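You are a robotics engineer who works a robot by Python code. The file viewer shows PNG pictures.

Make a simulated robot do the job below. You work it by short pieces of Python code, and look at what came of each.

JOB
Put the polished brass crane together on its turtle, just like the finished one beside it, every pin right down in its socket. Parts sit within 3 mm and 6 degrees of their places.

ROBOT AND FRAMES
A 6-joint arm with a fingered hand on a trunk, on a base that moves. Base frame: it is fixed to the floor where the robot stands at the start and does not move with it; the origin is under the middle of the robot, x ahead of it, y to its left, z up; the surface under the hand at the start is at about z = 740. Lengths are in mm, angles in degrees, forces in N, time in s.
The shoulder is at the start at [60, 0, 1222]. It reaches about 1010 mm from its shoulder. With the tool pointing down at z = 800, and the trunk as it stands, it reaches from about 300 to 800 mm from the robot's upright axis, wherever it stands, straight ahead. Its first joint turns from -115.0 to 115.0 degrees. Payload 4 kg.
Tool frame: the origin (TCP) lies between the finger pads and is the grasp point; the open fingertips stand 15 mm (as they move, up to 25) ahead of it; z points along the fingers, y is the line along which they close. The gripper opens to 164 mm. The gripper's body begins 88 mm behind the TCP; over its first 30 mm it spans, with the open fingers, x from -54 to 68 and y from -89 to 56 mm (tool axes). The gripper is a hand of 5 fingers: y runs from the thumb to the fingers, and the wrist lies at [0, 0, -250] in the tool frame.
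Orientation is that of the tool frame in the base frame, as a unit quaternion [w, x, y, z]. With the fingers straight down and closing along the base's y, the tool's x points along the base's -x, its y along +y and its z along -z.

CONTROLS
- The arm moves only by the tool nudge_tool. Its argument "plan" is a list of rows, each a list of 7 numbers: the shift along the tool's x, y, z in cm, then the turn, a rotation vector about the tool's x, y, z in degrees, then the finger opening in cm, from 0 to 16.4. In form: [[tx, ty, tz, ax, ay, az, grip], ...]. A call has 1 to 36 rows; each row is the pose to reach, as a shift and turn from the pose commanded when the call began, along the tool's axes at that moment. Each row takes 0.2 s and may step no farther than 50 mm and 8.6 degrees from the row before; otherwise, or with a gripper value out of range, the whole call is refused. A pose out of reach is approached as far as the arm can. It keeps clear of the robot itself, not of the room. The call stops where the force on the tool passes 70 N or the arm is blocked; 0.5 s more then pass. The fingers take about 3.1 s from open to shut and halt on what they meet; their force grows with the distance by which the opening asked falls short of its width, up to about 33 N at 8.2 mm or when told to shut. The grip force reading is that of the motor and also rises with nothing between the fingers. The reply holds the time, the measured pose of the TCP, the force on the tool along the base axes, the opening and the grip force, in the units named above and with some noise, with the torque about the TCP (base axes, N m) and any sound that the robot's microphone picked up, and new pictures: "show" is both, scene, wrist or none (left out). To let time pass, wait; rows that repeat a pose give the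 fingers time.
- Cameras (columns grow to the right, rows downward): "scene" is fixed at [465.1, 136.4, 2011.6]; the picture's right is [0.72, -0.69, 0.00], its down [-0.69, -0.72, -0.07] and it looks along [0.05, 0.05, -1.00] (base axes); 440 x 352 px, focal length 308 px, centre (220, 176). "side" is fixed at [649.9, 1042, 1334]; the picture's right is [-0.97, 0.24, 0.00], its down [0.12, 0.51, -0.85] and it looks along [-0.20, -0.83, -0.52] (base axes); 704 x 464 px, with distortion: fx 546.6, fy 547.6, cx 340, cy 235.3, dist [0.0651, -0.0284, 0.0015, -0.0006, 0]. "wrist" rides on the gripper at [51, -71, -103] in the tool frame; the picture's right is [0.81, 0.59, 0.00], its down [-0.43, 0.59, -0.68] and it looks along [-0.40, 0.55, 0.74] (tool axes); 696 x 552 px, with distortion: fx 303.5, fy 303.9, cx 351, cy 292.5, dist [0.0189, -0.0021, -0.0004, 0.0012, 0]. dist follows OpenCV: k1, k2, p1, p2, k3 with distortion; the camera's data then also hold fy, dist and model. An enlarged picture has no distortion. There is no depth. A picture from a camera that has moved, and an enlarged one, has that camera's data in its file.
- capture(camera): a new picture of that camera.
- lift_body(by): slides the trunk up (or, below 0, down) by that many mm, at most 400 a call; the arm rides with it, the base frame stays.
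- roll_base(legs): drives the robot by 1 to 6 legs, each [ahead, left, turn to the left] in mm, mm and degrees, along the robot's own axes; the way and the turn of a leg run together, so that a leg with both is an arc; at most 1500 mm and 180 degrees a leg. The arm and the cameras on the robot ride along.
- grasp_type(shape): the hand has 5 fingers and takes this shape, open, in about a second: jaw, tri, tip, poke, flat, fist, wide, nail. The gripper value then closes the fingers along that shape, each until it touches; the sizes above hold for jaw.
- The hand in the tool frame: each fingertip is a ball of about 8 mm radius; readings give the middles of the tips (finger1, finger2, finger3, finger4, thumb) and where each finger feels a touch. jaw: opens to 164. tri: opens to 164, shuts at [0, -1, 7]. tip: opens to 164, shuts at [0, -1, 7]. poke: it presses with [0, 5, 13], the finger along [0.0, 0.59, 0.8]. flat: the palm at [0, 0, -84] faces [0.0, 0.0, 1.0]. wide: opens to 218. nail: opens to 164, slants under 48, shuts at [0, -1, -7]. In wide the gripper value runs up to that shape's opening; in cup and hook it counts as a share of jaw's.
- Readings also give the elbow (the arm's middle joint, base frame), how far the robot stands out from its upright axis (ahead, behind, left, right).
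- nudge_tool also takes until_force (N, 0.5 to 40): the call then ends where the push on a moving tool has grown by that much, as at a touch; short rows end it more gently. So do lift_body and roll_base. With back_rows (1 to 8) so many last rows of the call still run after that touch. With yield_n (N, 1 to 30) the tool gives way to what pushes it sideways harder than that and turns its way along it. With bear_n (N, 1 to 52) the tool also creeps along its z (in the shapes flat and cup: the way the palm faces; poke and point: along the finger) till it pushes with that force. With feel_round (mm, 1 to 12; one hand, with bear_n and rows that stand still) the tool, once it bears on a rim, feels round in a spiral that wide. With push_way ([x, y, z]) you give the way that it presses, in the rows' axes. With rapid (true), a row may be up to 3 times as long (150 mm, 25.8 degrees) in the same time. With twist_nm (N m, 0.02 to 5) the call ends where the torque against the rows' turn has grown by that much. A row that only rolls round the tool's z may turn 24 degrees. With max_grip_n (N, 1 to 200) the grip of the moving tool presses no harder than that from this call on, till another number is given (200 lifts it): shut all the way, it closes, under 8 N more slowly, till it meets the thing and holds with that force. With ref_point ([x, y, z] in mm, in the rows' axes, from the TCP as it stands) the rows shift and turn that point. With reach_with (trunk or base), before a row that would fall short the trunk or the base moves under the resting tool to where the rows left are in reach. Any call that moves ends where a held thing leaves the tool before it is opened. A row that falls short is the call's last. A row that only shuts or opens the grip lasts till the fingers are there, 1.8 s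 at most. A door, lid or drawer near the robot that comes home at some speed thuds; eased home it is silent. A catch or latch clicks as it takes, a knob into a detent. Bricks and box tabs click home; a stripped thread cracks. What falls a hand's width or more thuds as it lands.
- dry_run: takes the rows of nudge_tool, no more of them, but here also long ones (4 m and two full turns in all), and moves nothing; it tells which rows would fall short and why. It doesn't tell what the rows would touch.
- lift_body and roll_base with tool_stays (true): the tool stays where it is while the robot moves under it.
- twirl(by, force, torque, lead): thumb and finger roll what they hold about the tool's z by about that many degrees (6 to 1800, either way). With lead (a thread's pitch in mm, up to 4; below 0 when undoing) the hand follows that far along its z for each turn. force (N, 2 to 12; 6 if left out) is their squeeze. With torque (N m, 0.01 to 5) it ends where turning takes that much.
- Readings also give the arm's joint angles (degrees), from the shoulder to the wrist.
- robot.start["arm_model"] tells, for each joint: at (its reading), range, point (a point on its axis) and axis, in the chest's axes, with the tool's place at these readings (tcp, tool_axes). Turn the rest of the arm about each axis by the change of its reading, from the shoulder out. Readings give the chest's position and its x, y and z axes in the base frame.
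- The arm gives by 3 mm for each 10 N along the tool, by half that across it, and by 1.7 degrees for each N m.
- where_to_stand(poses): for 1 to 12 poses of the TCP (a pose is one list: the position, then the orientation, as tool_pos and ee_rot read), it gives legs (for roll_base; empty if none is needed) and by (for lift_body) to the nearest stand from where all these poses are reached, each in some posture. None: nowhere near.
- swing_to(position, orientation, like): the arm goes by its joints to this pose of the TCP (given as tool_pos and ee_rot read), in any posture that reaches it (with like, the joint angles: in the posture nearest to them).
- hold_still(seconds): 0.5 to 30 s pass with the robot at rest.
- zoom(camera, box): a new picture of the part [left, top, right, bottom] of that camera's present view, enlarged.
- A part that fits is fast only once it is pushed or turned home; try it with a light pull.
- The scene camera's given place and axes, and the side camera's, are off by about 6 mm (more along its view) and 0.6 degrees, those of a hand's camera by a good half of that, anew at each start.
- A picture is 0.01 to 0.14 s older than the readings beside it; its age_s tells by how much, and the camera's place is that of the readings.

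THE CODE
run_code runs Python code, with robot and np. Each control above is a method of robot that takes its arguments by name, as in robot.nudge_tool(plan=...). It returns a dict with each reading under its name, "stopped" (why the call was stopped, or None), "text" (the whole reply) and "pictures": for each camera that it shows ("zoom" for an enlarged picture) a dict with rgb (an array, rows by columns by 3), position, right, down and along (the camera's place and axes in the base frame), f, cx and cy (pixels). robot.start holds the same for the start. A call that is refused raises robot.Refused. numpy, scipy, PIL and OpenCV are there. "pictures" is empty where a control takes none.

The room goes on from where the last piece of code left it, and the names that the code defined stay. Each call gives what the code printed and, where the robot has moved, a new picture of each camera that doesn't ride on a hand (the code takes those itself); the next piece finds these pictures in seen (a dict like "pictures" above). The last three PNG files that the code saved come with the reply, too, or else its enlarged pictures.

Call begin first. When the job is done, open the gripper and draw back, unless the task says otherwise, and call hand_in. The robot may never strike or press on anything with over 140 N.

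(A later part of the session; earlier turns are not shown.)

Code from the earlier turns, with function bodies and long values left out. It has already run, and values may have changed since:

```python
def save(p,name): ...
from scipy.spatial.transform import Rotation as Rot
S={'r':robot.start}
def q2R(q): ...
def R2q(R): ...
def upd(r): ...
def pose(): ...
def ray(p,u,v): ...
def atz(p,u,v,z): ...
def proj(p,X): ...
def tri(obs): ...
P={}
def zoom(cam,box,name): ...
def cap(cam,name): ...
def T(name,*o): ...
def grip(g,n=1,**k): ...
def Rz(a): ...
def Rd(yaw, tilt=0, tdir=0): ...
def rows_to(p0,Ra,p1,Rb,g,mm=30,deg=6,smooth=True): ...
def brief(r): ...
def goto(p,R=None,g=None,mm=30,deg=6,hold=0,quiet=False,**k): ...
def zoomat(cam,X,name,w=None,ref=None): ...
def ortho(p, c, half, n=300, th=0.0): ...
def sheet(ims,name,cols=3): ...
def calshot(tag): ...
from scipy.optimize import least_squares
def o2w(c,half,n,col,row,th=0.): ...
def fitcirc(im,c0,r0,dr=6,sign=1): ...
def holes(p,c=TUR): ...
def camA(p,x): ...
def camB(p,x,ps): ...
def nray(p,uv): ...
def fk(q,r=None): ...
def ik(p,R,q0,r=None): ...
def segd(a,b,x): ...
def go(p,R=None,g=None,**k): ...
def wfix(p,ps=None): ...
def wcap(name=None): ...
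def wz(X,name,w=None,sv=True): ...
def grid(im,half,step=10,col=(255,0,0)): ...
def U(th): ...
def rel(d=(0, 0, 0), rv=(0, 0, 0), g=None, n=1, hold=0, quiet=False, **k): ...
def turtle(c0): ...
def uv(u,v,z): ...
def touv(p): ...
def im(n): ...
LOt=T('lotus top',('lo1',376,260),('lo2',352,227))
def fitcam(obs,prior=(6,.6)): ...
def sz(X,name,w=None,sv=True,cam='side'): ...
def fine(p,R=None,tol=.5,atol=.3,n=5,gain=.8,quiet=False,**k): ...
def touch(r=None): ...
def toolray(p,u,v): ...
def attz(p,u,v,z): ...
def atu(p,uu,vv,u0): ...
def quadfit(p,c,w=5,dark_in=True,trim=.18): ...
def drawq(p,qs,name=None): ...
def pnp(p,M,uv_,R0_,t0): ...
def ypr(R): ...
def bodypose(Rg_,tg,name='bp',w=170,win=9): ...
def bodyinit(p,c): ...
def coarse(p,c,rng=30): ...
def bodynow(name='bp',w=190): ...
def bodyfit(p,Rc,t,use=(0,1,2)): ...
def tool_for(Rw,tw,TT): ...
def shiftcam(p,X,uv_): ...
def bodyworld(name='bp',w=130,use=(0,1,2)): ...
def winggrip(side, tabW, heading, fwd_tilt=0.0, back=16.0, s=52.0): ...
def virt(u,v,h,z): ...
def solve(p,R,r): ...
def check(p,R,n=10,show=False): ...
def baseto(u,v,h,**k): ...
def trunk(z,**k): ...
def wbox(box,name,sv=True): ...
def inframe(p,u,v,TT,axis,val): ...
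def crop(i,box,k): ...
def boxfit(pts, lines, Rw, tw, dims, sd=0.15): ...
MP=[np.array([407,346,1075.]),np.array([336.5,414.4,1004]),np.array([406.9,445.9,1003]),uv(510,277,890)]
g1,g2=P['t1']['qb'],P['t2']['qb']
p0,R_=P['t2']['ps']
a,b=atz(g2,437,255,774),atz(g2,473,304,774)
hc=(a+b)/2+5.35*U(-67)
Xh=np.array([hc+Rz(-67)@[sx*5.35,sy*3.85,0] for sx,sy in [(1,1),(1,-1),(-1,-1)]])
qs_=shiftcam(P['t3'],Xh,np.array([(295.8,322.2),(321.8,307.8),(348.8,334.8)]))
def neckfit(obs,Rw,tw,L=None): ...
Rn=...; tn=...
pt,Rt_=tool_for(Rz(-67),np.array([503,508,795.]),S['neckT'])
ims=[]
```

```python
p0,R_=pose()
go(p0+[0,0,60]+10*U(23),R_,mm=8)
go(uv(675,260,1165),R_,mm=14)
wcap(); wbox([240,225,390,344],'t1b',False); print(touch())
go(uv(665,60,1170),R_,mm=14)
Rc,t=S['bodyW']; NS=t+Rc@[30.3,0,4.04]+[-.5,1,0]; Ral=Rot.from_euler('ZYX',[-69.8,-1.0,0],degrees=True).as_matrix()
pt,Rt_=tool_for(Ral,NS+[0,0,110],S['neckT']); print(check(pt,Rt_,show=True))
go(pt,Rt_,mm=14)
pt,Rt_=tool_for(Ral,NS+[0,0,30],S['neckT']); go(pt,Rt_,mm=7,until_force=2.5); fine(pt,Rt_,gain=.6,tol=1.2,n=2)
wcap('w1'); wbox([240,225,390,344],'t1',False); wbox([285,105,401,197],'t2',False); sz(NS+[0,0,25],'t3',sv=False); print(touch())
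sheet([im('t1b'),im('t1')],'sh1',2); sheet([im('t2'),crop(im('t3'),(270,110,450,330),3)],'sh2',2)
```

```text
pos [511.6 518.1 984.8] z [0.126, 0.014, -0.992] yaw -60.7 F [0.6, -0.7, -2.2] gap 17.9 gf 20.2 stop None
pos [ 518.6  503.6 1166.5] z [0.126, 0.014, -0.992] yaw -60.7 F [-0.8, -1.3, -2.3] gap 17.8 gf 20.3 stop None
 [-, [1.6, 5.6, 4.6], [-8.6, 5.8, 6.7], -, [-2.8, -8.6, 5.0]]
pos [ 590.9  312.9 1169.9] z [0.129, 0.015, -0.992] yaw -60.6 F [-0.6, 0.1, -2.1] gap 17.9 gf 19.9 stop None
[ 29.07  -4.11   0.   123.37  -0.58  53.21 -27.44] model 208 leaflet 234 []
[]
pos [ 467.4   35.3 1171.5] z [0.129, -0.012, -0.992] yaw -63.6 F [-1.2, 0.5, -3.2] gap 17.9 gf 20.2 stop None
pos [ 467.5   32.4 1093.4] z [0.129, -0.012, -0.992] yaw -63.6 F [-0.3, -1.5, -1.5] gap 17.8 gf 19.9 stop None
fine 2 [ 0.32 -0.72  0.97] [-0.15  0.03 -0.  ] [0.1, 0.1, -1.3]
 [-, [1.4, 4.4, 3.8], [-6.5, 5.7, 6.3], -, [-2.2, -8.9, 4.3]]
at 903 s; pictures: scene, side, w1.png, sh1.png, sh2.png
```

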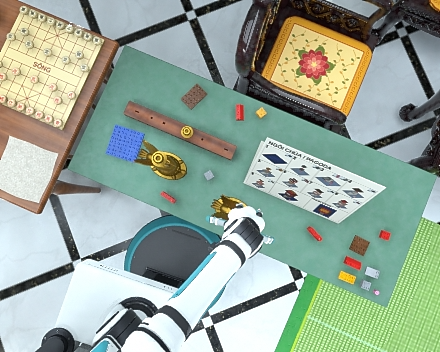

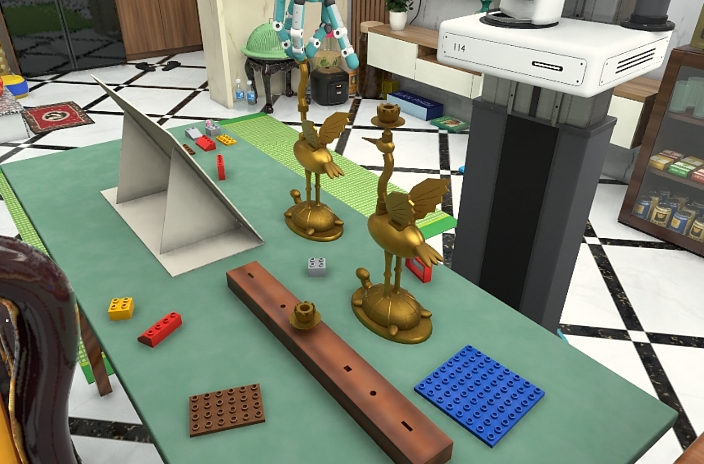

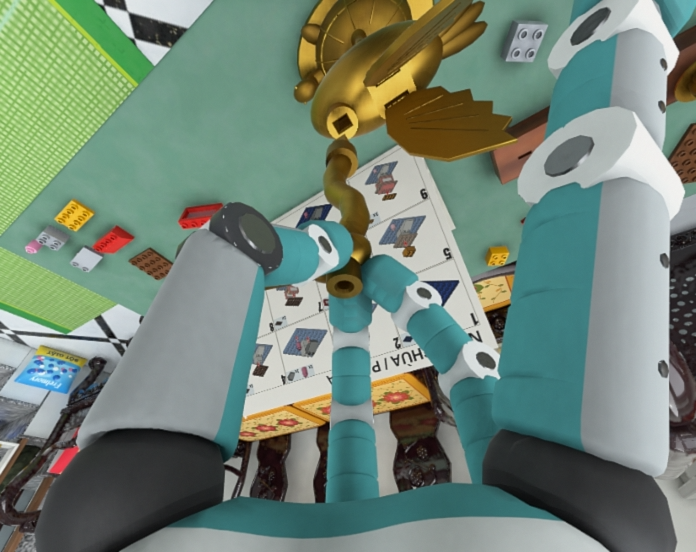

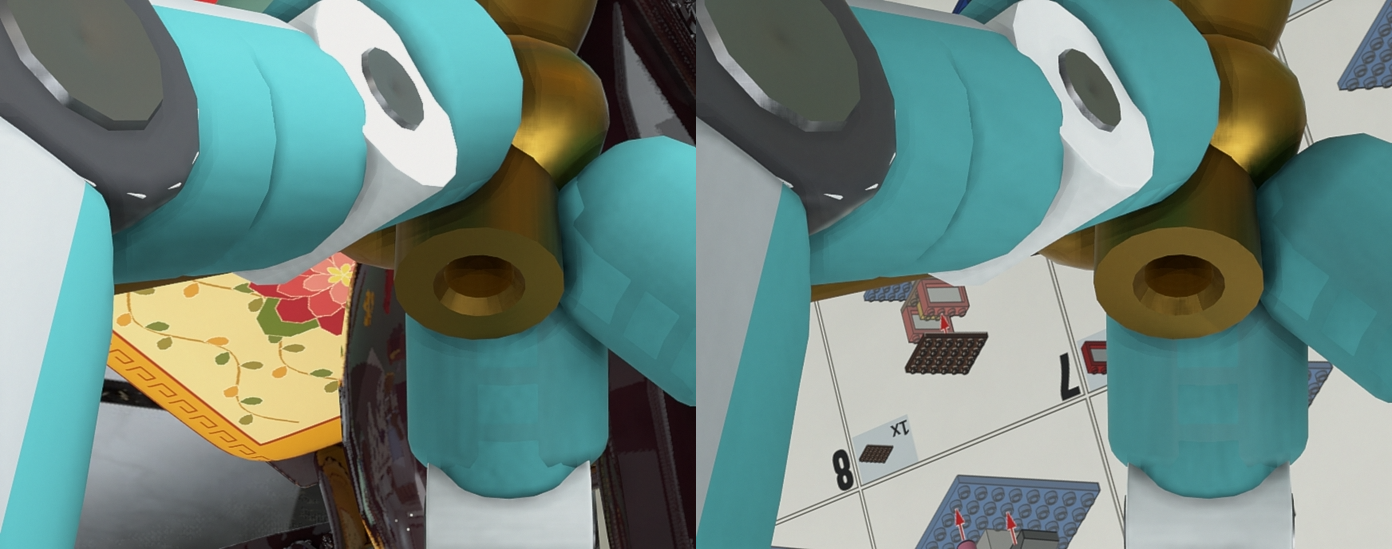

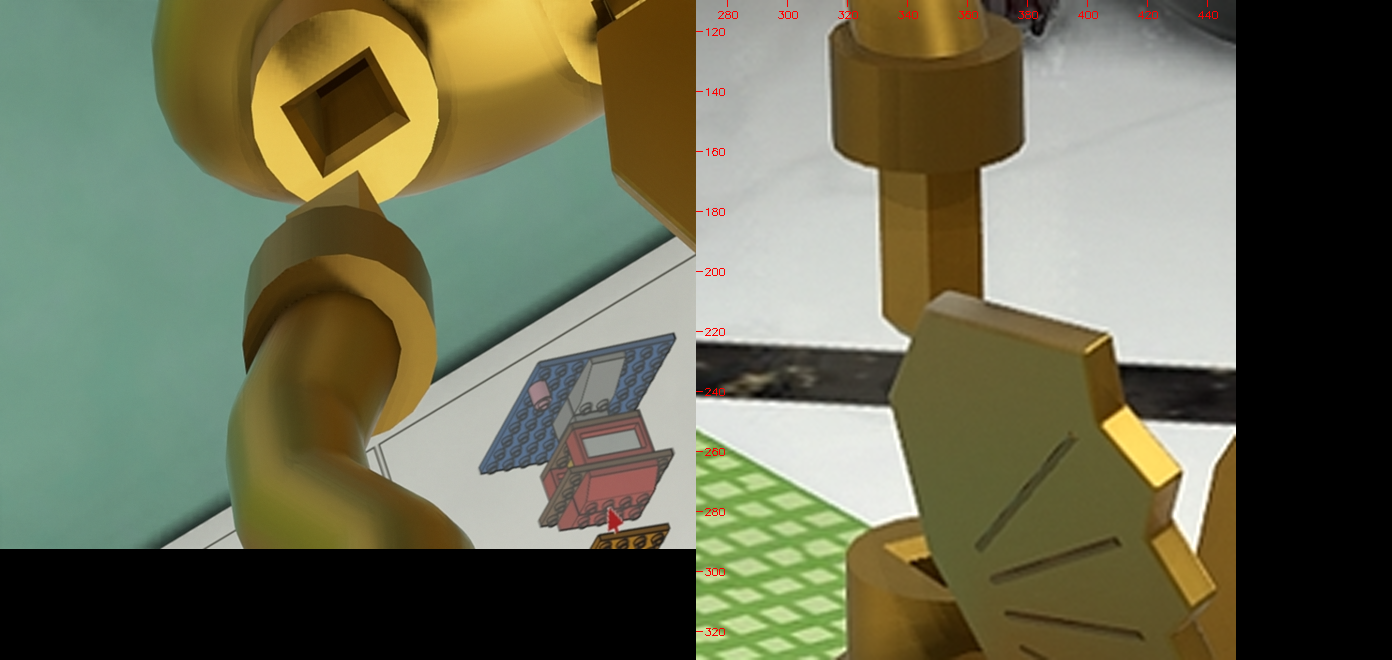

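```python
g1,g2=P['t1']['qb'],P['t2']['qb']; p0,R_=P['t2']['ps']
c,e=quadfit(g2,np.array([(410,121),(323,178),(280,106),(369,46)]),w=3)
def sockfit(g,c,z):
    X=np.array([atz(g,*q,z) for q in c]); ex=(X[1]-X[0]+X[2]-X[3])/2; ey=(X[0]-X[3]+X[1]-X[2])/2
    h=np.degrees(np.arctan2(ex[1]-ey[0],ex[0]+ey[1])); print('socket',X.mean(0),'size %.2f %.2f heading %.1f'%(np.linalg.norm(ex),np.linalg.norm(ey),h)); return X,h
Xs,hs_=sockfit(g2,c,931.0)
qs_=shiftcam(P['t3'],Xs[1],np.array([331.8,289.8]))
Rn,tn,_=neckfit([(g2,(-1,-1),358,170),(g2,(1,-1),286,215),(g2,'collar',340,347),(g1,'top',483,283),(qs_,(1,1),331.5,215.2),(qs_,'collar',346.2,123.8)],R_@S['neckT'][0],p0+R_@S['neckT'][1],L=19.3)
print('old',p0+R_@S['neckT'][1],ypr(R_@S['neckT'][0]))
S['neckT']=(R_.T@Rn,R_.T@(tn-p0)); NSq=Xs.mean(0); Ral=Rot.from_euler('ZYX',[hs_,-1.0,0],degrees=True).as_matrix()
pt,Rt_=tool_for(Ral,NSq+[0,0,6],S['neckT']); go(pt,Rt_,mm=3,deg=1,until_force=2.5); fine(pt,Rt_,gain=.6,tol=.6,n=5,until_force=2.5)
wcap(); wbox([285,105,401,197],'t2',False); sz(NS+[0,0,25],'t3',sv=False)
sheet([im('t2'),crop(im('t3'),(270,150,450,330),3)],'sh2',2)
```

```text
socket [467.95  30.06 931.  ] size 13.48 10.35 heading -68.3
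shift [1.16 3.45] 2.984279490192421e-11
bottom [469.24  28.92 957.18] ypr [-67.61  -0.16  -0.97] dims [10.13  7.05 19.39] res [-0.06 -0.23  0.05 -0.01  0.06  0.45 -0.04 -0.21  0.21 -0.23 -0.16  0.18] sd [0.11 0.14 0.18 0.11 0.16 1.29]
old [469.09  28.62 959.75] [-69.8   -0.87   0.08]
pos [ 465.4   35.6 1071. ] z [0.147, -0.016, -0.989] yaw -64.0 F [0.8, 0.7, -1.4] gap 18.1 gf 20.6 stop None
fine 5 [-0.15 -0.56 -0.08] [0.11 0.19 0.26] [-0.1, -0.1, -1.9]
at 910 s; pictures: scene, side, sh2.png
```

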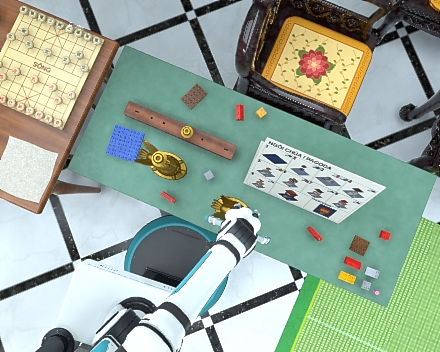

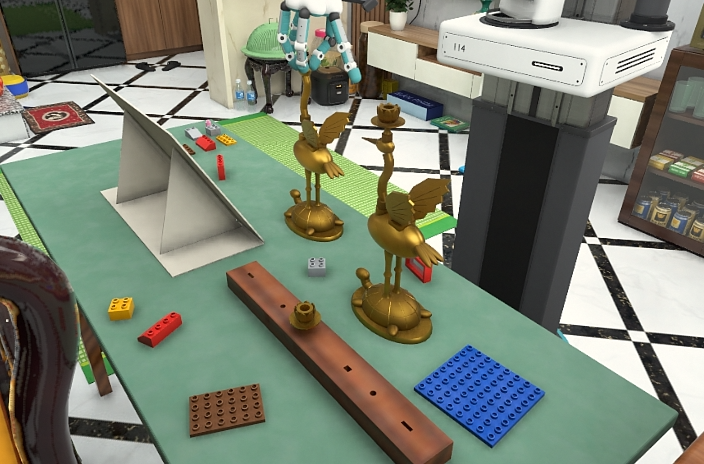

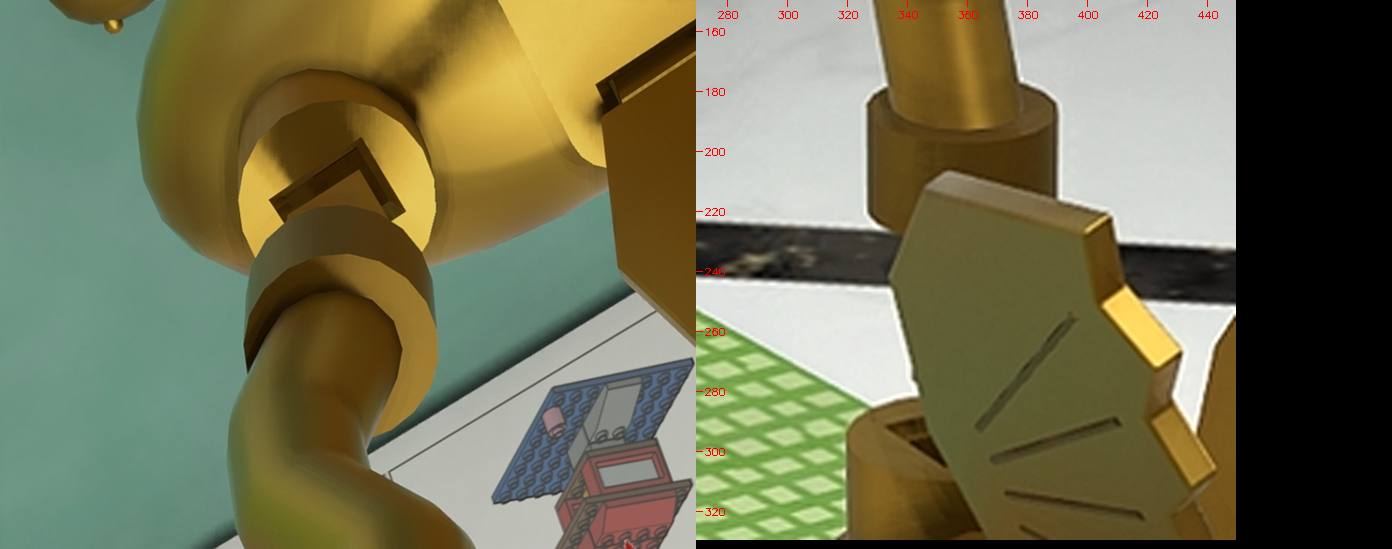

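```python
rel((.7,-.1,0),hold=1); print('expected seat',pose()[0][2]-5.8-19.4)
for i in range(10):
    r=rel((0,0,-3.2),n=4,hold=2,until_force=3)
    if r['stopped']: break
wcap(); print(S['r']['mean force'],S['r']['wrist_torque'],touch()); wbox([285,105,401,197],'t2',False); sz(NS+[0,0,50],'t3',150,sv=False); sheet([im('t2'),im('t3')],'sh1',2)
```

```text
pos [ 463.2   34.7 1070.6] z [0.154, -0.017, -0.988] yaw -64.6 F [0.4, -1.1, -2.4] gap 17.5 gf 19.8 stop None
expected seat 1045.3999999999999
pos [ 465.3   36.2 1067.9] z [0.154, -0.017, -0.988] yaw -64.6 F [0.21, -0.31, -2.02] gap 17.5 gf 20.1 stop None
pos [ 463.5   35.  1065.2] z [0.154, -0.017, -0.988] yaw -64.6 F [-0.09, -0.28, -1.91] gap 17.5 gf 19.7 stop None
pos [ 464.1   37.5 1060.7] z [0.158, -0.019, -0.987] yaw -64.6 F [-0.29, 0.2, -1.78] gap 17.5 gf 20.4 stop None
pos [ 463.7   34.6 1058.4] z [0.158, -0.019, -0.987] yaw -64.6 F [0.0, 0.37, -2.13] gap 17.6 gf 19.5 stop None
pos [ 464.3   36.6 1053.2] z [0.158, -0.019, -0.987] yaw -64.6 F [0.17, -0.09, -1.32] gap 17.8 gf 19.3 stop None
pos [ 464.4   35.2 1052.3] z [0.158, -0.019, -0.987] yaw -64.6 F [-0.43, 0.29, -1.4] gap 17.7 gf 20.3 stop None
pos [ 463.4   35.9 1049.2] z [0.158, -0.019, -0.987] yaw -64.6 F [0.28, 0.01, -1.27] gap 17.7 gf 20.1 stop None
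pos [ 464.3   37.3 1044.5] z [0.158, -0.019, -0.987] yaw -64.6 F [-0.17, -0.09, -1.41] gap 17.8 gf 20.2 stop None
pos [ 465.4   36.7 1044.7] z [0.158, -0.019, -0.987] yaw -64.6 F [0.2, 0.1, -0.2] gap 17.8 gf 20.0 stop stopped in row 4: the force on the tool changed by as much as was asked; the commanded pose now lies on the row's line, as far along as the tool got
[-0.14, -0.1, -0.72] [0.03, -0.02, 0.0]  [-, [2.0, 5.8, 4.5], [-7.8, 5.5, 8.4], -, [-1.9, -9.0, 5.7]]
at 926 s; pictures: scene, side, sh1.png
```

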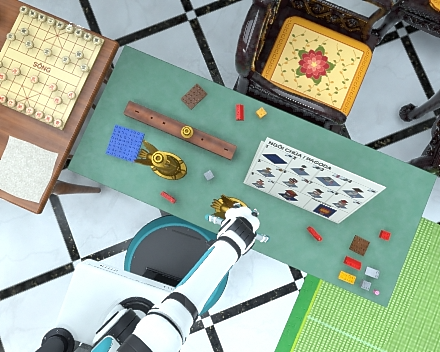

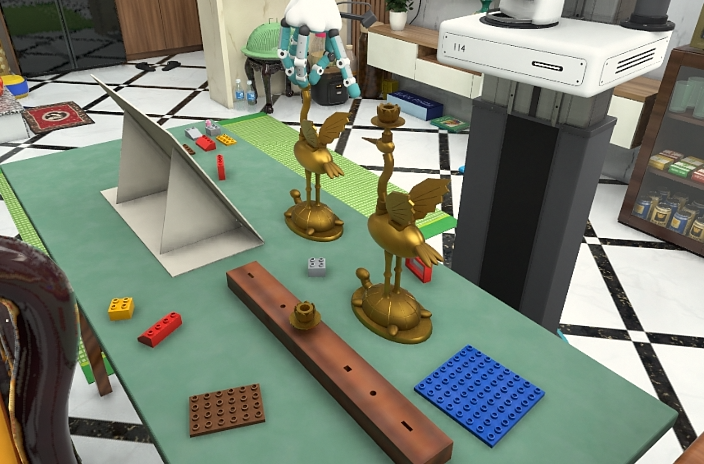

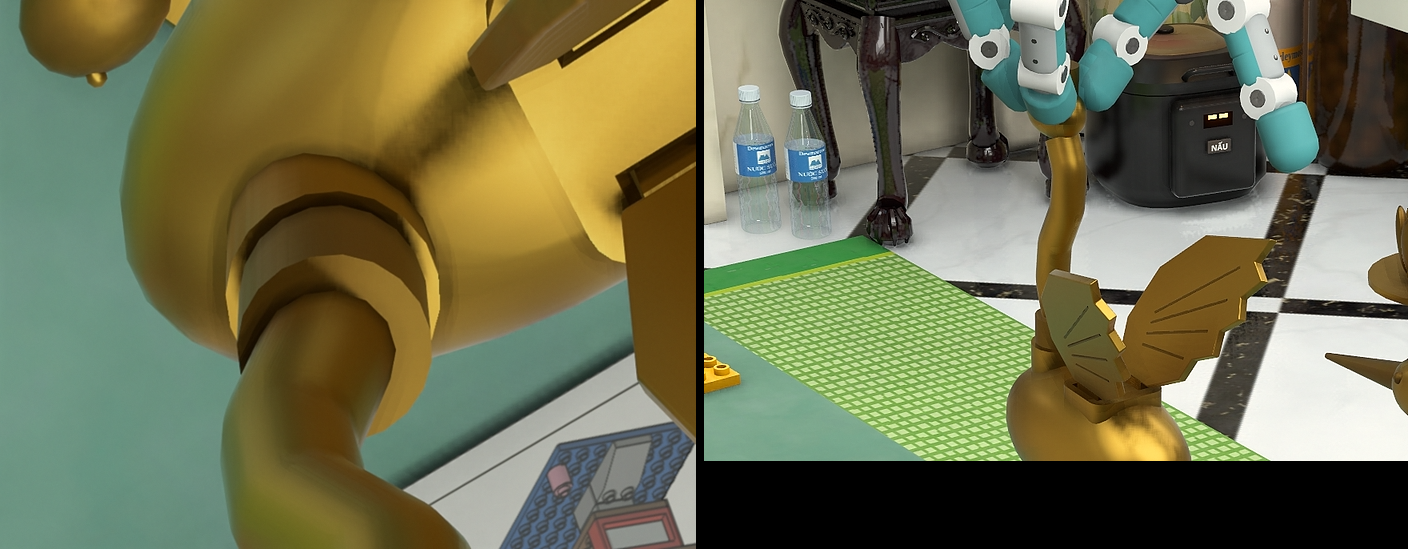

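```python
r=rel((0,0,-2.5),n=5,hold=2,until_force=6)
r=rel(g=0,hold=3,max_grip_n=5)
r=rel(g=44,hold=5); print(touch())
p0,R_=pose()
go(p0+[0,0,55],R_,mm=4,until_force=2.5)
HT=np.array([468,30,1047.])
go([HT[0],HT[1],1110],Rd(-60),g=100,mm=8,hold=3)
wcap(); wz(HT-[0,0,10],'h1',sv=False)
go([HT[0],HT[1],1110],Rd(40),mm=8)
wcap(); wz(HT-[0,0,10],'h2',sv=False); sz(HT-[0,0,20],'h3'); sheet([im('h1'),im('h2')],'sh1',2)
```

```text
pos [ 465.5   36.4 1044.2] z [0.159, -0.02, -0.987] yaw -64.6 F [0.23, 0.12, 3.57] gap 17.5 gf 20.1 stop None
pos [ 464.7   36.8 1043.1] z [0.158, -0.019, -0.987] yaw -64.4 F [0.25, -0.2, 2.93] gap 17.5 gf 5.0 stop None
pos [ 464.8   37.  1043.7] z [0.158, -0.019, -0.987] yaw -64.4 F [0.06, 0.01, 0.09] gap 42.7 gf 0.0 stop None
none
pos [ 463.7   37.2 1098.5] z [0.158, -0.019, -0.987] yaw -64.4 F [-0.2, -0.4, 0.0] gap 42.7 gf 0.1 stop None
pos [ 467.9   28.8 1109.6] z [-0.005, -0.001, -1.0] yaw -59.7 F [0.11, -0.16, -0.18] gap 99.4 gf 0.0 stop None
pos [ 469.8   31.3 1107.4] z [-0.001, 0.008, -1.0] yaw 39.9 F [0.5, -0.6, 0.5] gap 99.8 gf 0.1 stop None
at 944 s; pictures: scene, side, h3.png, sh1.png
```

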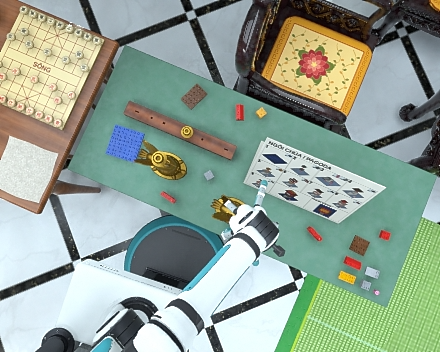

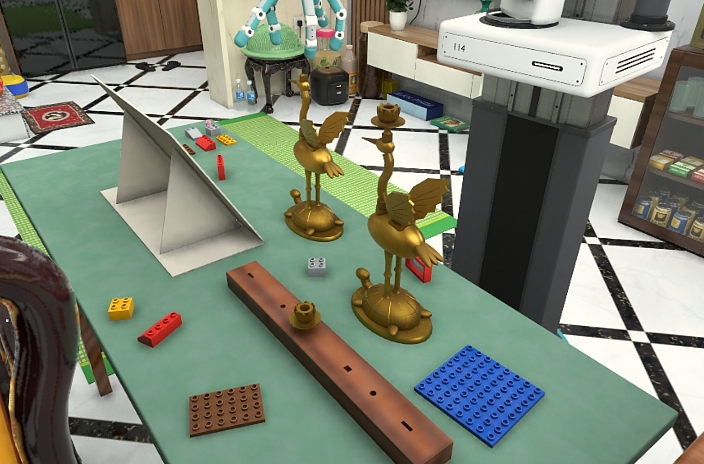

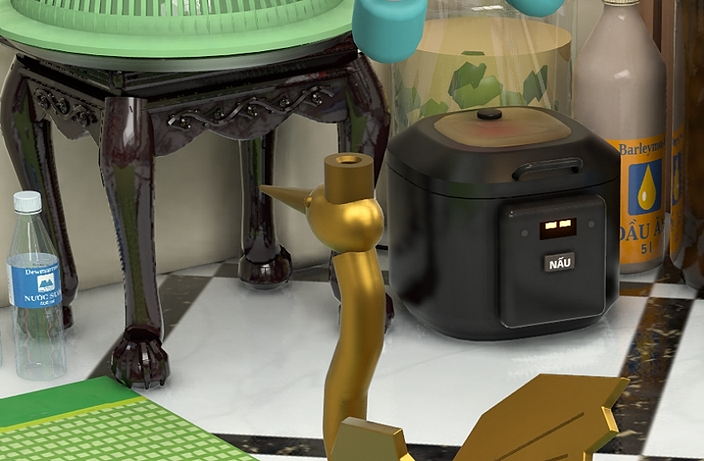

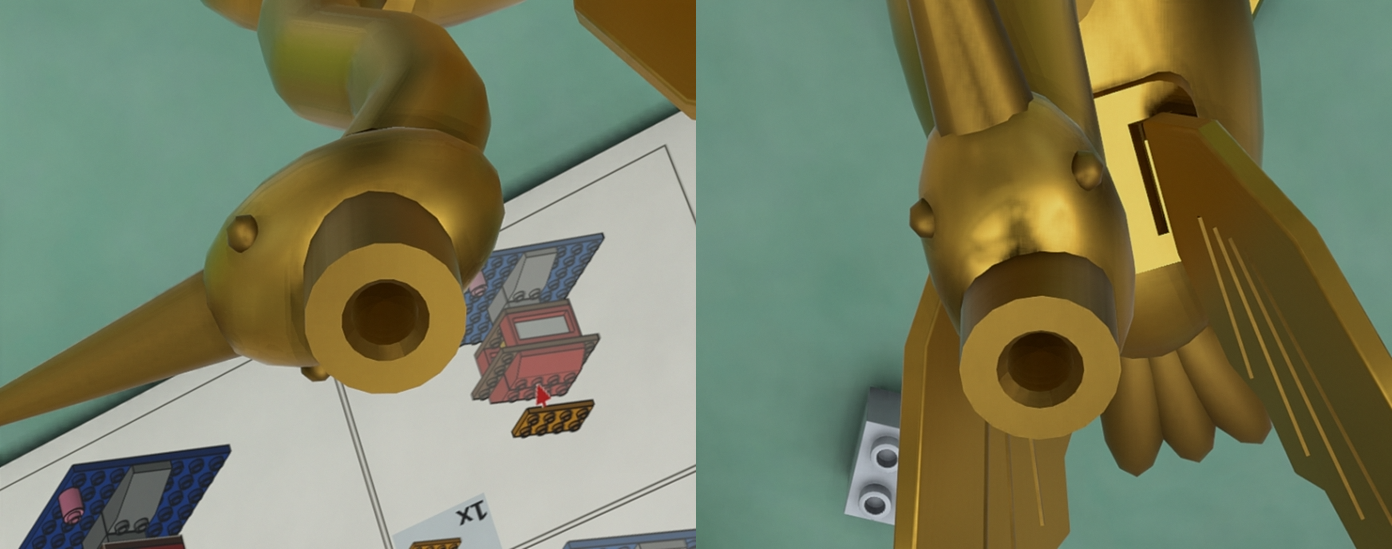

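```python
HT=T('head top',('h1',385,319),('h2',344,368),('h3',348,159)); T('head top',('h1',385,319),('h2',344,368))
G=np.array([LOt[0],LOt[1],809.5]); Rg=Rd(59)
for u,v,h,z in [(0,13,28,1230),(0,13,28,1330),(0,-120,28,1250),(0,-200,28,1250),(20,-200,28,1300),(60,-200,28,1300)]:
    r=virt(u,v,h,z); q,e=solve(G,Rg,r); t_,_,pts=fk(q,r); q2,e2=solve(HT+[0,0,60],Rg,r)
    print(u,v,h,z,q.round(0),round(e,1),[round(min(segd(pts[3],pts[5],m),segd(pts[5],t_,m))) for m in MP],q2.round(0))
```

```text
head top [ 468.11   33.3  1049.71] [1.32 0.24 1.14]
head top [ 467.91   33.85 1048.12] [0.52 0.52]
0 13 28 1230 [  -9.   65.    0.   76.   -0.   40. -112.] 0.0 [100, 202, 143, 189] [  29.    6.    0.  121.   -0.   52. -150.]
0 13 28 1330 [  -9.   78.    0.   66.   -0.   36. -112.] 0.0 [107, 205, 143, 189] [  29.   17.    0.  125.   -0.   38. -150.]
0 -120 28 1250 [ -20.   74.    0.   60.   -0.   46. -101.] 0.0 [96, 203, 143, 189] [  10.    3.    0.  128.   -0.   48. -131.]
0 -200 28 1250 [-26.  81.   0.  45.  -0.  54. -95.] 0.0 [91, 202, 143, 189] [  -1.    4.    0.  128.   -0.   48. -119.]
20 -200 28 1300 [-27.  85.   0.  46.  -0.  49. -94.] 0.0 [99, 206, 143, 189] [  -2.    7.    0.  134.   -0.   40. -119.]
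60 -200 28 1300 [-29.  79.   0.  59.  -0.  42. -92.] 0.0 [110, 209, 143, 189] [  -3.    1.    0.  140.   -0.   38. -118.]
at 944 s; pictures: none, as the robot has not moved
```

```python
for u,v,h,z in [(120,13,28,1330),(120,-100,28,1330),(120,-200,28,1330),(120,-200,40,1380),(120,-290,50,1330),(140,-150,40,1400)]:
    r=virt(u,v,h,z); q,e=solve(G,Rg,r); t_,_,pts=fk(q,r); q2,e2=solve(G+[0,0,300],Rg,r)
    print(u,v,h,z,q.round(0),round(e,1),[round(min(segd(pts[3],pts[5],m),segd(pts[5],t_,m))) for m in MP],q2.round(0),pts[3].round(0))
```

```text
120 13 28 1330 [ -12.   67.    0.   94.   -0.   19. -109.] 0.0 [135, 209, 143, 189] [ -12.   28.    0.  108.   -0.   44. -109.] [ 418.  305. 1430.]
120 -100 28 1330 [-23.  71.   0.  84.  -0.  25. -98.] 0.0 [130, 209, 143, 189] [-23.  33.   0.  99.  -0.  48. -98.] [ 418.  252. 1410.]
120 -200 28 1330 [-32.  76.   0.  71.  -0.  33. -89.] 0.0 [124, 209, 143, 189] [-32.  41.   0.  87.  -0.  53. -89.] [ 418.  193. 1377.]
120 -200 40 1380 [-19.  83.   0.  65.  -0.  32. -90.] 0.0 [125, 209, 143, 189] [-19.  45.   0.  88.  -0.  47. -90.] [ 418.  203. 1384.]
120 -290 50 1330 [-14.  83.   0.  56.  -0.  42. -85.] 0.0 [119, 209, 143, 189] [-14.  48.   0.  74.  -0.  58. -85.] [ 416.  144. 1336.]
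140 -150 40 1400 [-16.  82.   0.  74.  -0.  24. -93.] 0.0 [132, 209, 143, 189] [-16.  41.   0.  98.  -0.  41. -93.] [ 433.  247. 1413.]
at 944 s; pictures: none, as the robot has not moved
```

```python
trunk(1330)
upd(robot.grasp_type(shape='jaw')); S['g']=160
r=baseto(120,-200,28,until_force=10); print(touv(pose()[0]))
go(uv(640,-60,1200),Rg,g=70,mm=18,max_grip_n=10)
go(uv(675,150,1150),Rg,mm=15)
print(check(G+[0,0,70],Rg,show=True))
go(uv(675,160,950),Rg,mm=12)
go(G+[0,0,60],Rg,mm=8,until_force=3); fine(G+[0,0,60],Rg,gain=.6,tol=1,n=2)
wcap('w1'); wz(LOt-[0,0,10],'z1',140); sz(LOt-[0,0,5],'z2')
```

```text
trunk [-2.3, 13.7, 1331.4] [30.1, 6.2, 0.0, 121.6, 0.6, 52.2, -132.0] None
base [ 118.26 -191.53] 28.4 None
pos [ 660.2 -111.3 1208.7] z [-0.001, 0.008, -1.0] yaw 39.9 F [-0.6, 0.9, -0.7] gap 162.5 gf 0.0 stop None
[ 564.23 -360.41 1208.7 ]
pos [ 611.9  193.9 1198.8] z [0.004, 0.0, -1.0] yaw 58.9 F [-0.1, 1.1, -0.8] gap 70.1 gf 0.0 stop None
pos [ 562.7  401.7 1151.4] z [-0.002, -0.005, -1.0] yaw 58.9 F [0.1, -0.5, -0.1] gap 70.1 gf 0.0 stop None
[-30.75  65.34   0.    80.51   0.08  34.09 -90.03] model 153 leaflet 285 []
[]
pos [558.5 412.5 950.7] z [-0.003, -0.002, -1.0] yaw 58.9 F [-0.1, -0.6, 0.8] gap 70.1 gf 0.1 stop None
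pos [546.5 413.3 870.5] z [0.003, 0.002, -1.0] yaw 59.0 F [0.4, 0.0, 0.1] gap 70.1 gf 0.0 stop None
fine 2 [ 1.14 -1.39 -0.8 ] [-0.26 -0.01 -0.33] [-0.3, 0.1, -0.1]
at 973 s; pictures: scene, side, w1.png, z1.png, z2.png
```

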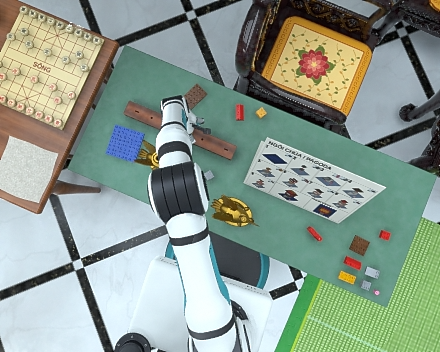

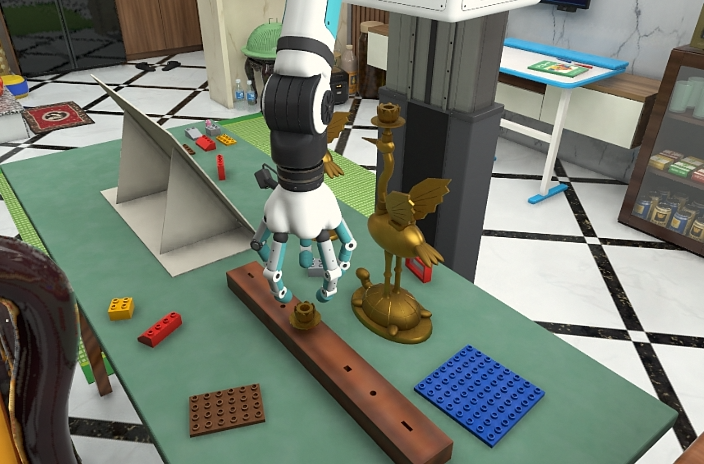

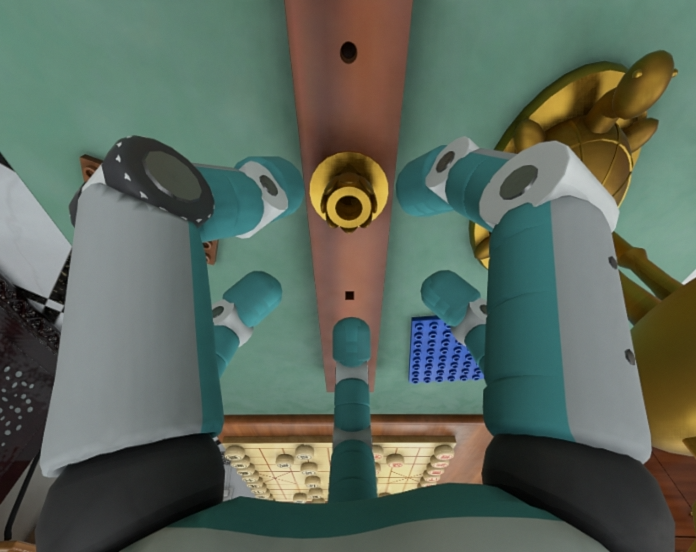

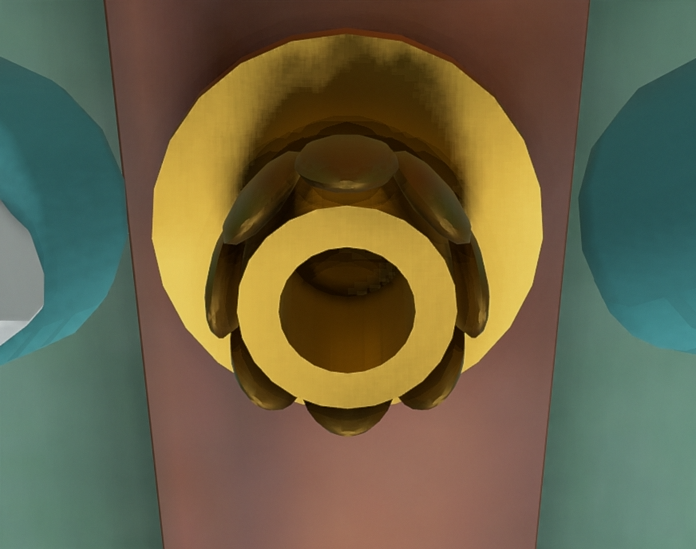

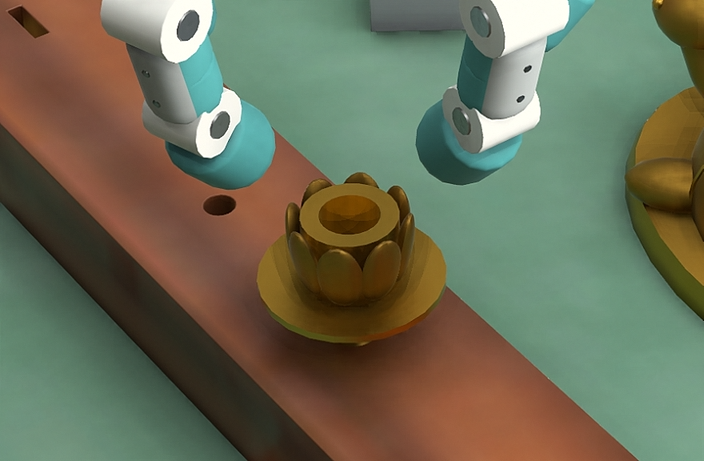

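```python
a=T('top',('z1',347,309),('z2',350,214)); b=T('dish',('z1',347,222),('z2',352,281))
c1=atz(P['z1'],347,309,811.8);c2=atz(P['z1']['qb'],347,309,811.8); print(c1,c2)
G=(c1+c2)/2; G[2]=810
r=rel(g=54,hold=2)
go(G+[0,0,20],Rg,mm=5,until_force=2.5); go(G+[0,0,2],Rg,mm=2,until_force=2.5); fine(G,Rg,gain=.6,tol=.6,n=5,until_force=2.5)
wcap(); BOX=[275,190,425,310]; wbox(BOX,'o1',False)
r=rel(g=42,hold=3,max_grip_n=5); print(touch())
r=rel(g=0,hold=8,max_grip_n=5); print(r['fingertips'],touch())
r=rel(g=0,hold=4,max_grip_n=12); print(r['fingertips'],touch())
wcap(); wbox(BOX,'o2',False); sheet([im('o1'),im('o2')],'sh1',2); sz(LOt-[0,0,5],'z2')
```

```text
top [545.57 411.36 812.11] [0.11 0.11]
dish [545.66 411.07 790.06] [0.21 0.21]
[545.61 411.5  811.8 ] [545.78 412.21 811.8 ]
pos [544.2 413.3 870.4] z [-0.0, 0.004, -1.0] yaw 59.3 F [-0.04, -0.23, -0.09] gap 52.5 gf 0.0 stop None
pos [546.5 410.5 829.4] z [-0.002, 0.003, -1.0] yaw 58.8 F [-0.2, 0.2, -0.1] gap 52.5 gf 0.0 stop None
pos [545.6 413.2 812. ] z [0.003, -0.001, -1.0] yaw 59.2 F [0.1, -0.1, 0.5] gap 52.5 gf 0.0 stop None
fine 2 [-0.   -0.54  0.2 ] [ 0.2   0.11 -0.08] [0.2, 0.3, -0.3]
pos [545.7 412.5 809.9] z [0.002, -0.003, -1.0] yaw 59.1 F [0.0, 0.03, 0.05] gap 41.0 gf 0.1 stop None
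none
pos [545.5 412.7 809.4] z [0.0, -0.004, -1.0] yaw 58.8 F [0.34, -0.38, 0.25] gap 24.0 gf 5.4 stop None
[[20.9, -7.5, 5.9], [14.0, 18.6, 7.8], [-13.0, 17.7, 5.6], [-20.3, -7.5, 6.6], [0.6, -20.1, 7.3]]  [[14.5, -4.4, 5.9], [9.8, 13.5, 7.4], [-8.9, 14.6, 6.2], [-13.5, -5.3, 6.0], [0.1, -13.4, 6.7]]
pos [545.4 412.8 809.4] z [0.0, -0.004, -1.0] yaw 58.8 F [1.03, -1.56, 0.52] gap 23.7 gf 7.7 stop None
[[20.5, -6.8, 6.4], [14.0, 18.6, 7.8], [-12.6, 17.7, 7.0], [-19.4, -5.7, 5.9], [0.6, -20.1, 7.3]]  [[15.3, -4.1, 5.6], [9.8, 13.9, 6.9], [-8.9, 14.0, 6.3], [-14.2, -4.4, 6.3], [0.0, -14.0, 7.4]]
at 987 s; pictures: scene, side, sh1.png, z2.png
```

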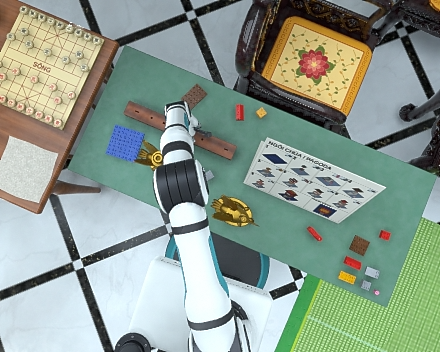

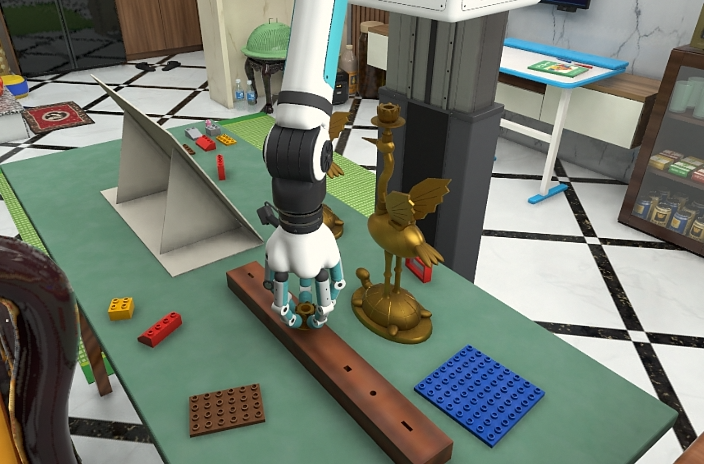

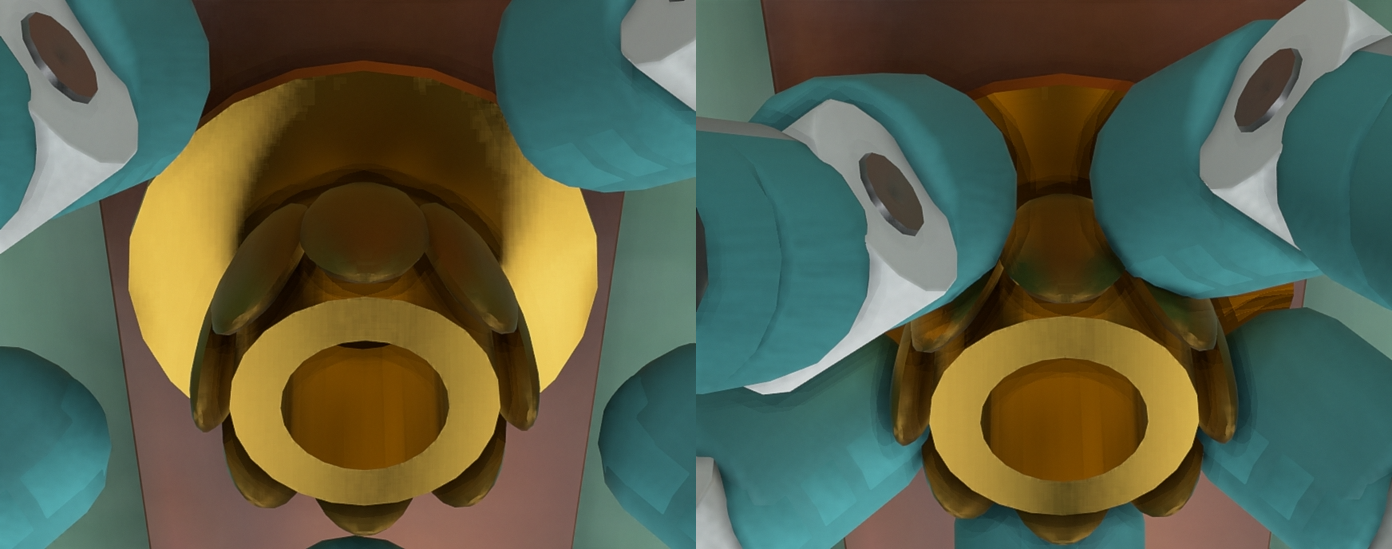

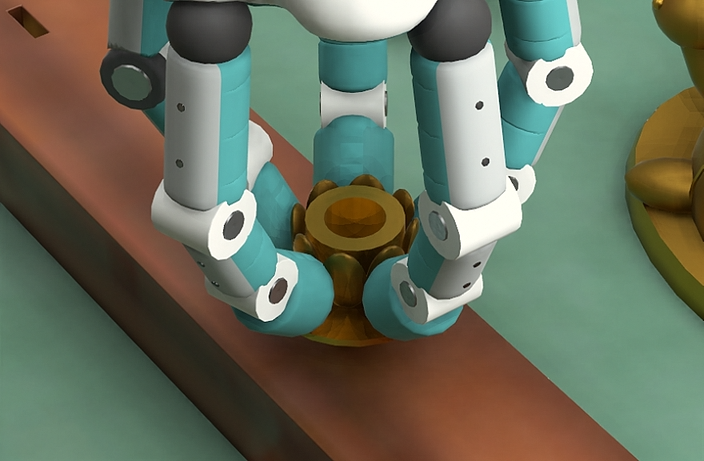

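```python
S['pgL']=pose()
for i in range(5):
    r=rel((0,0,4),n=3,hold=2,until_force=6)
    if r['stopped']: break
else:
    r=rel((0,0,10),n=4,hold=2,until_force=5);print(touch())
wcap(); wbox([275,160,425,310],'o3',False); sz(LOt+[0,0,5],'z2',sv=False); sheet([im('o3'),im('z2')],'sh1',2)
```

```text
pos [546.9 412.5 813.9] z [0.0, -0.004, -1.0] yaw 58.8 F [-0.44, -0.11, -1.07] gap 23.4 gf 8.0 stop None
pos [548.  412.7 819.1] z [-0.003, -0.004, -1.0] yaw 58.8 F [-0.54, -0.37, -1.06] gap 22.9 gf 8.1 stop None
pos [545.8 412.7 821.9] z [-0.001, -0.003, -1.0] yaw 58.8 F [0.26, -0.98, -1.37] gap 22.9 gf 8.3 stop None
pos [547.2 413.1 826.3] z [-0.001, -0.003, -1.0] yaw 58.8 F [0.09, 0.33, -1.13] gap 22.8 gf 8.4 stop None
pos [546.  413.  830.7] z [-0.001, -0.003, -1.0] yaw 58.8 F [0.24, 0.29, -1.0] gap 24.5 gf 12.5 stop None
pos [545.2 412.3 840.9] z [-0.001, -0.003, -1.0] yaw 58.8 F [-0.32, -0.29, -1.08] gap 24.5 gf 12.5 stop None
 [[16.0, -4.8, 5.6], [9.7, 14.2, 7.0], [-9.4, 13.9, 6.4], [-14.0, -5.1, 5.9], [-0.7, -14.1, 6.2]]
at 995 s; pictures: scene, side, sh1.png
```

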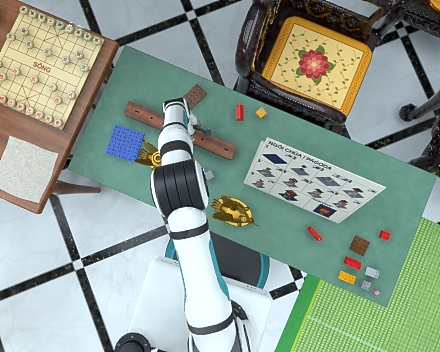

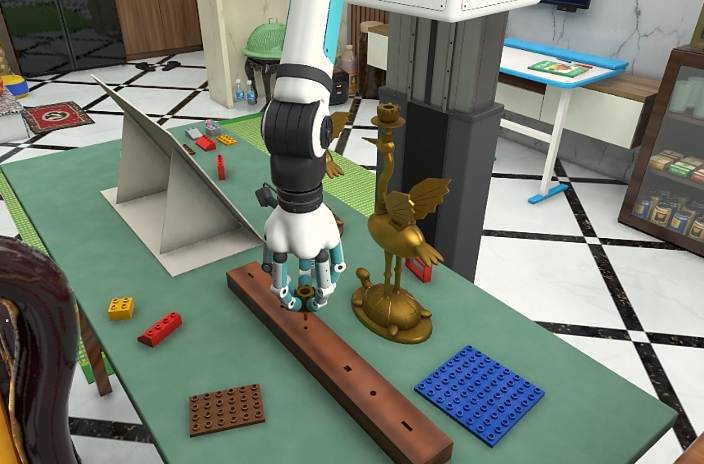

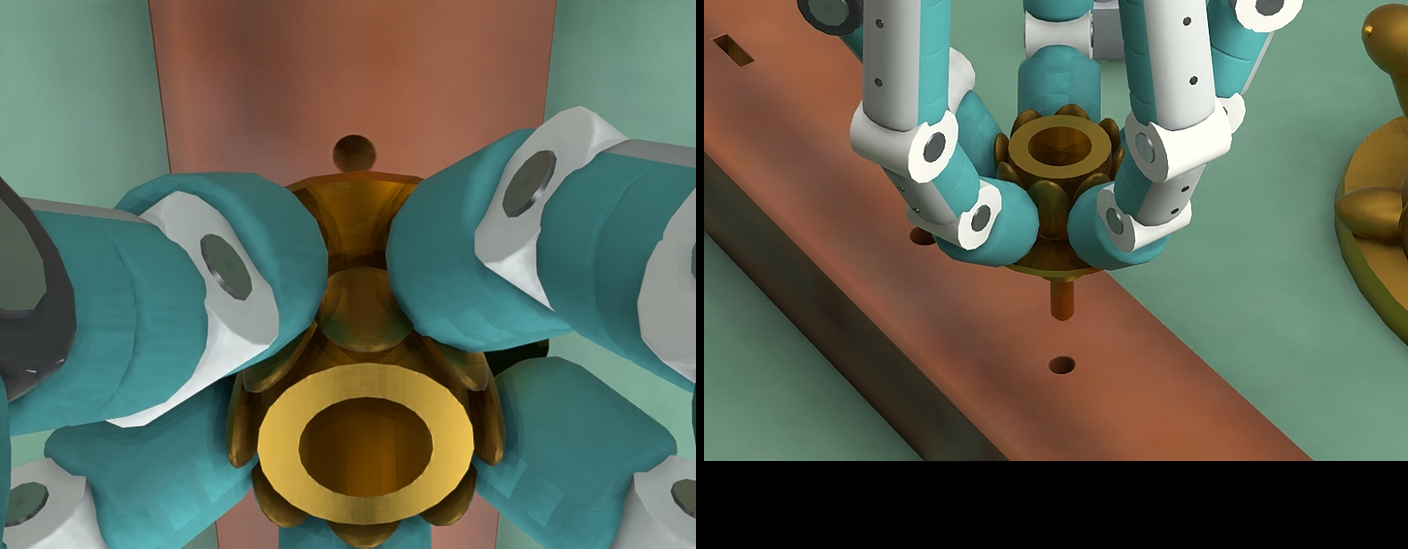

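```python
p0,R_=pose()
go(uv(678,160,950),Rg,mm=10)
go(uv(675,140,1150),Rg,mm=14)
go(uv(640,-40,1190),Rg,mm=14)
r=baseto(0,-200,28,until_force=10)
trunk(1270,tool_stays=True)
HT=np.array([468.0,33.6,1049.])
go(HT+[0,0,140],Rd(-33),mm=12,deg=4)
go(HT+[0,0,82],Rd(-33),mm=6,until_force=2.5); fine(HT+[0,0,82],Rd(-33),gain=.6,tol=1,n=3)
wcap(); wbox([275,130,425,310],'u1',False); sz(HT+[0,0,28],'v1',sv=False)
go(HT+[0,0,82],Rd(56.5),mm=6,deg=4); fine(HT+[0,0,82],Rd(56.5),gain=.6,tol=1,n=3)
wcap(); wbox([275,130,425,310],'u2',False); sz(HT+[0,0,28],'v2',sv=False); print(touch())
sheet([im('u1'),im('u2')],'sh1',2); sheet([crop(im(n),(265,100,445,340),3) for n in ('v1','v2')],'sh2',2)
```

```text
pos [564.1 412.4 950.3] z [-0.001, -0.003, -1.0] yaw 58.8 F [-0.5, 0.6, -1.4] gap 23.7 gf 12.2 stop None
pos [ 566.5  390.9 1149.8] z [-0.001, -0.003, -1.0] yaw 59.2 F [0.6, -0.4, -0.8] gap 23.8 gf 11.8 stop None
pos [ 603.3  214.3 1186.7] z [-0.0, 0.004, -1.0] yaw 59.0 F [-0.1, -0.2, -1.5] gap 24.4 gf 12.1 stop None
base [   3.76 -202.03] 28.4 None
pos [ 498.6  161.2 1185.8] z [-0.0, 0.004, -1.0] yaw 59.0 F [0.7, 0.1, -0.8] gap 24.4 gf 12.2 stop None
trunk [82.9, -181.7, 1270.3] [-12.2, 11.8, 0.0, 108.4, 0.5, 59.5, -108.7] None
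pos [ 466.5   32.1 1189.7] z [-0.002, 0.001, -1.0] yaw -33.0 F [0.1, -0.3, -1.5] gap 23.8 gf 11.9 stop None
pos [ 469.7   33.7 1130.6] z [-0.002, 0.001, -1.0] yaw -33.0 F [-0.3, 0.2, -2.4] gap 23.9 gf 11.6 stop None
fine 1 [ 0.3 -0.8 -0.4] [-0.03 -0.11 -0.01] [0.6, -0.7, -0.7]
pos [ 467.9   34.7 1131.9] z [0.004, -0.003, -1.0] yaw 56.1 F [-1.0, -1.3, -0.8] gap 24.3 gf 11.9 stop None
fine 3 [1.1 1.8 0.2] [-0.05 -0.16 -0.22] [0.6, 0.1, -1.6]
 [[14.7, -4.0, 7.1], [9.9, 12.6, 6.0], [-7.8, 14.1, 5.7], [-13.7, -4.0, 5.7], [0.1, -13.6, 7.2]]
at 1033 s; pictures: scene, side, sh1.png, sh2.png
```

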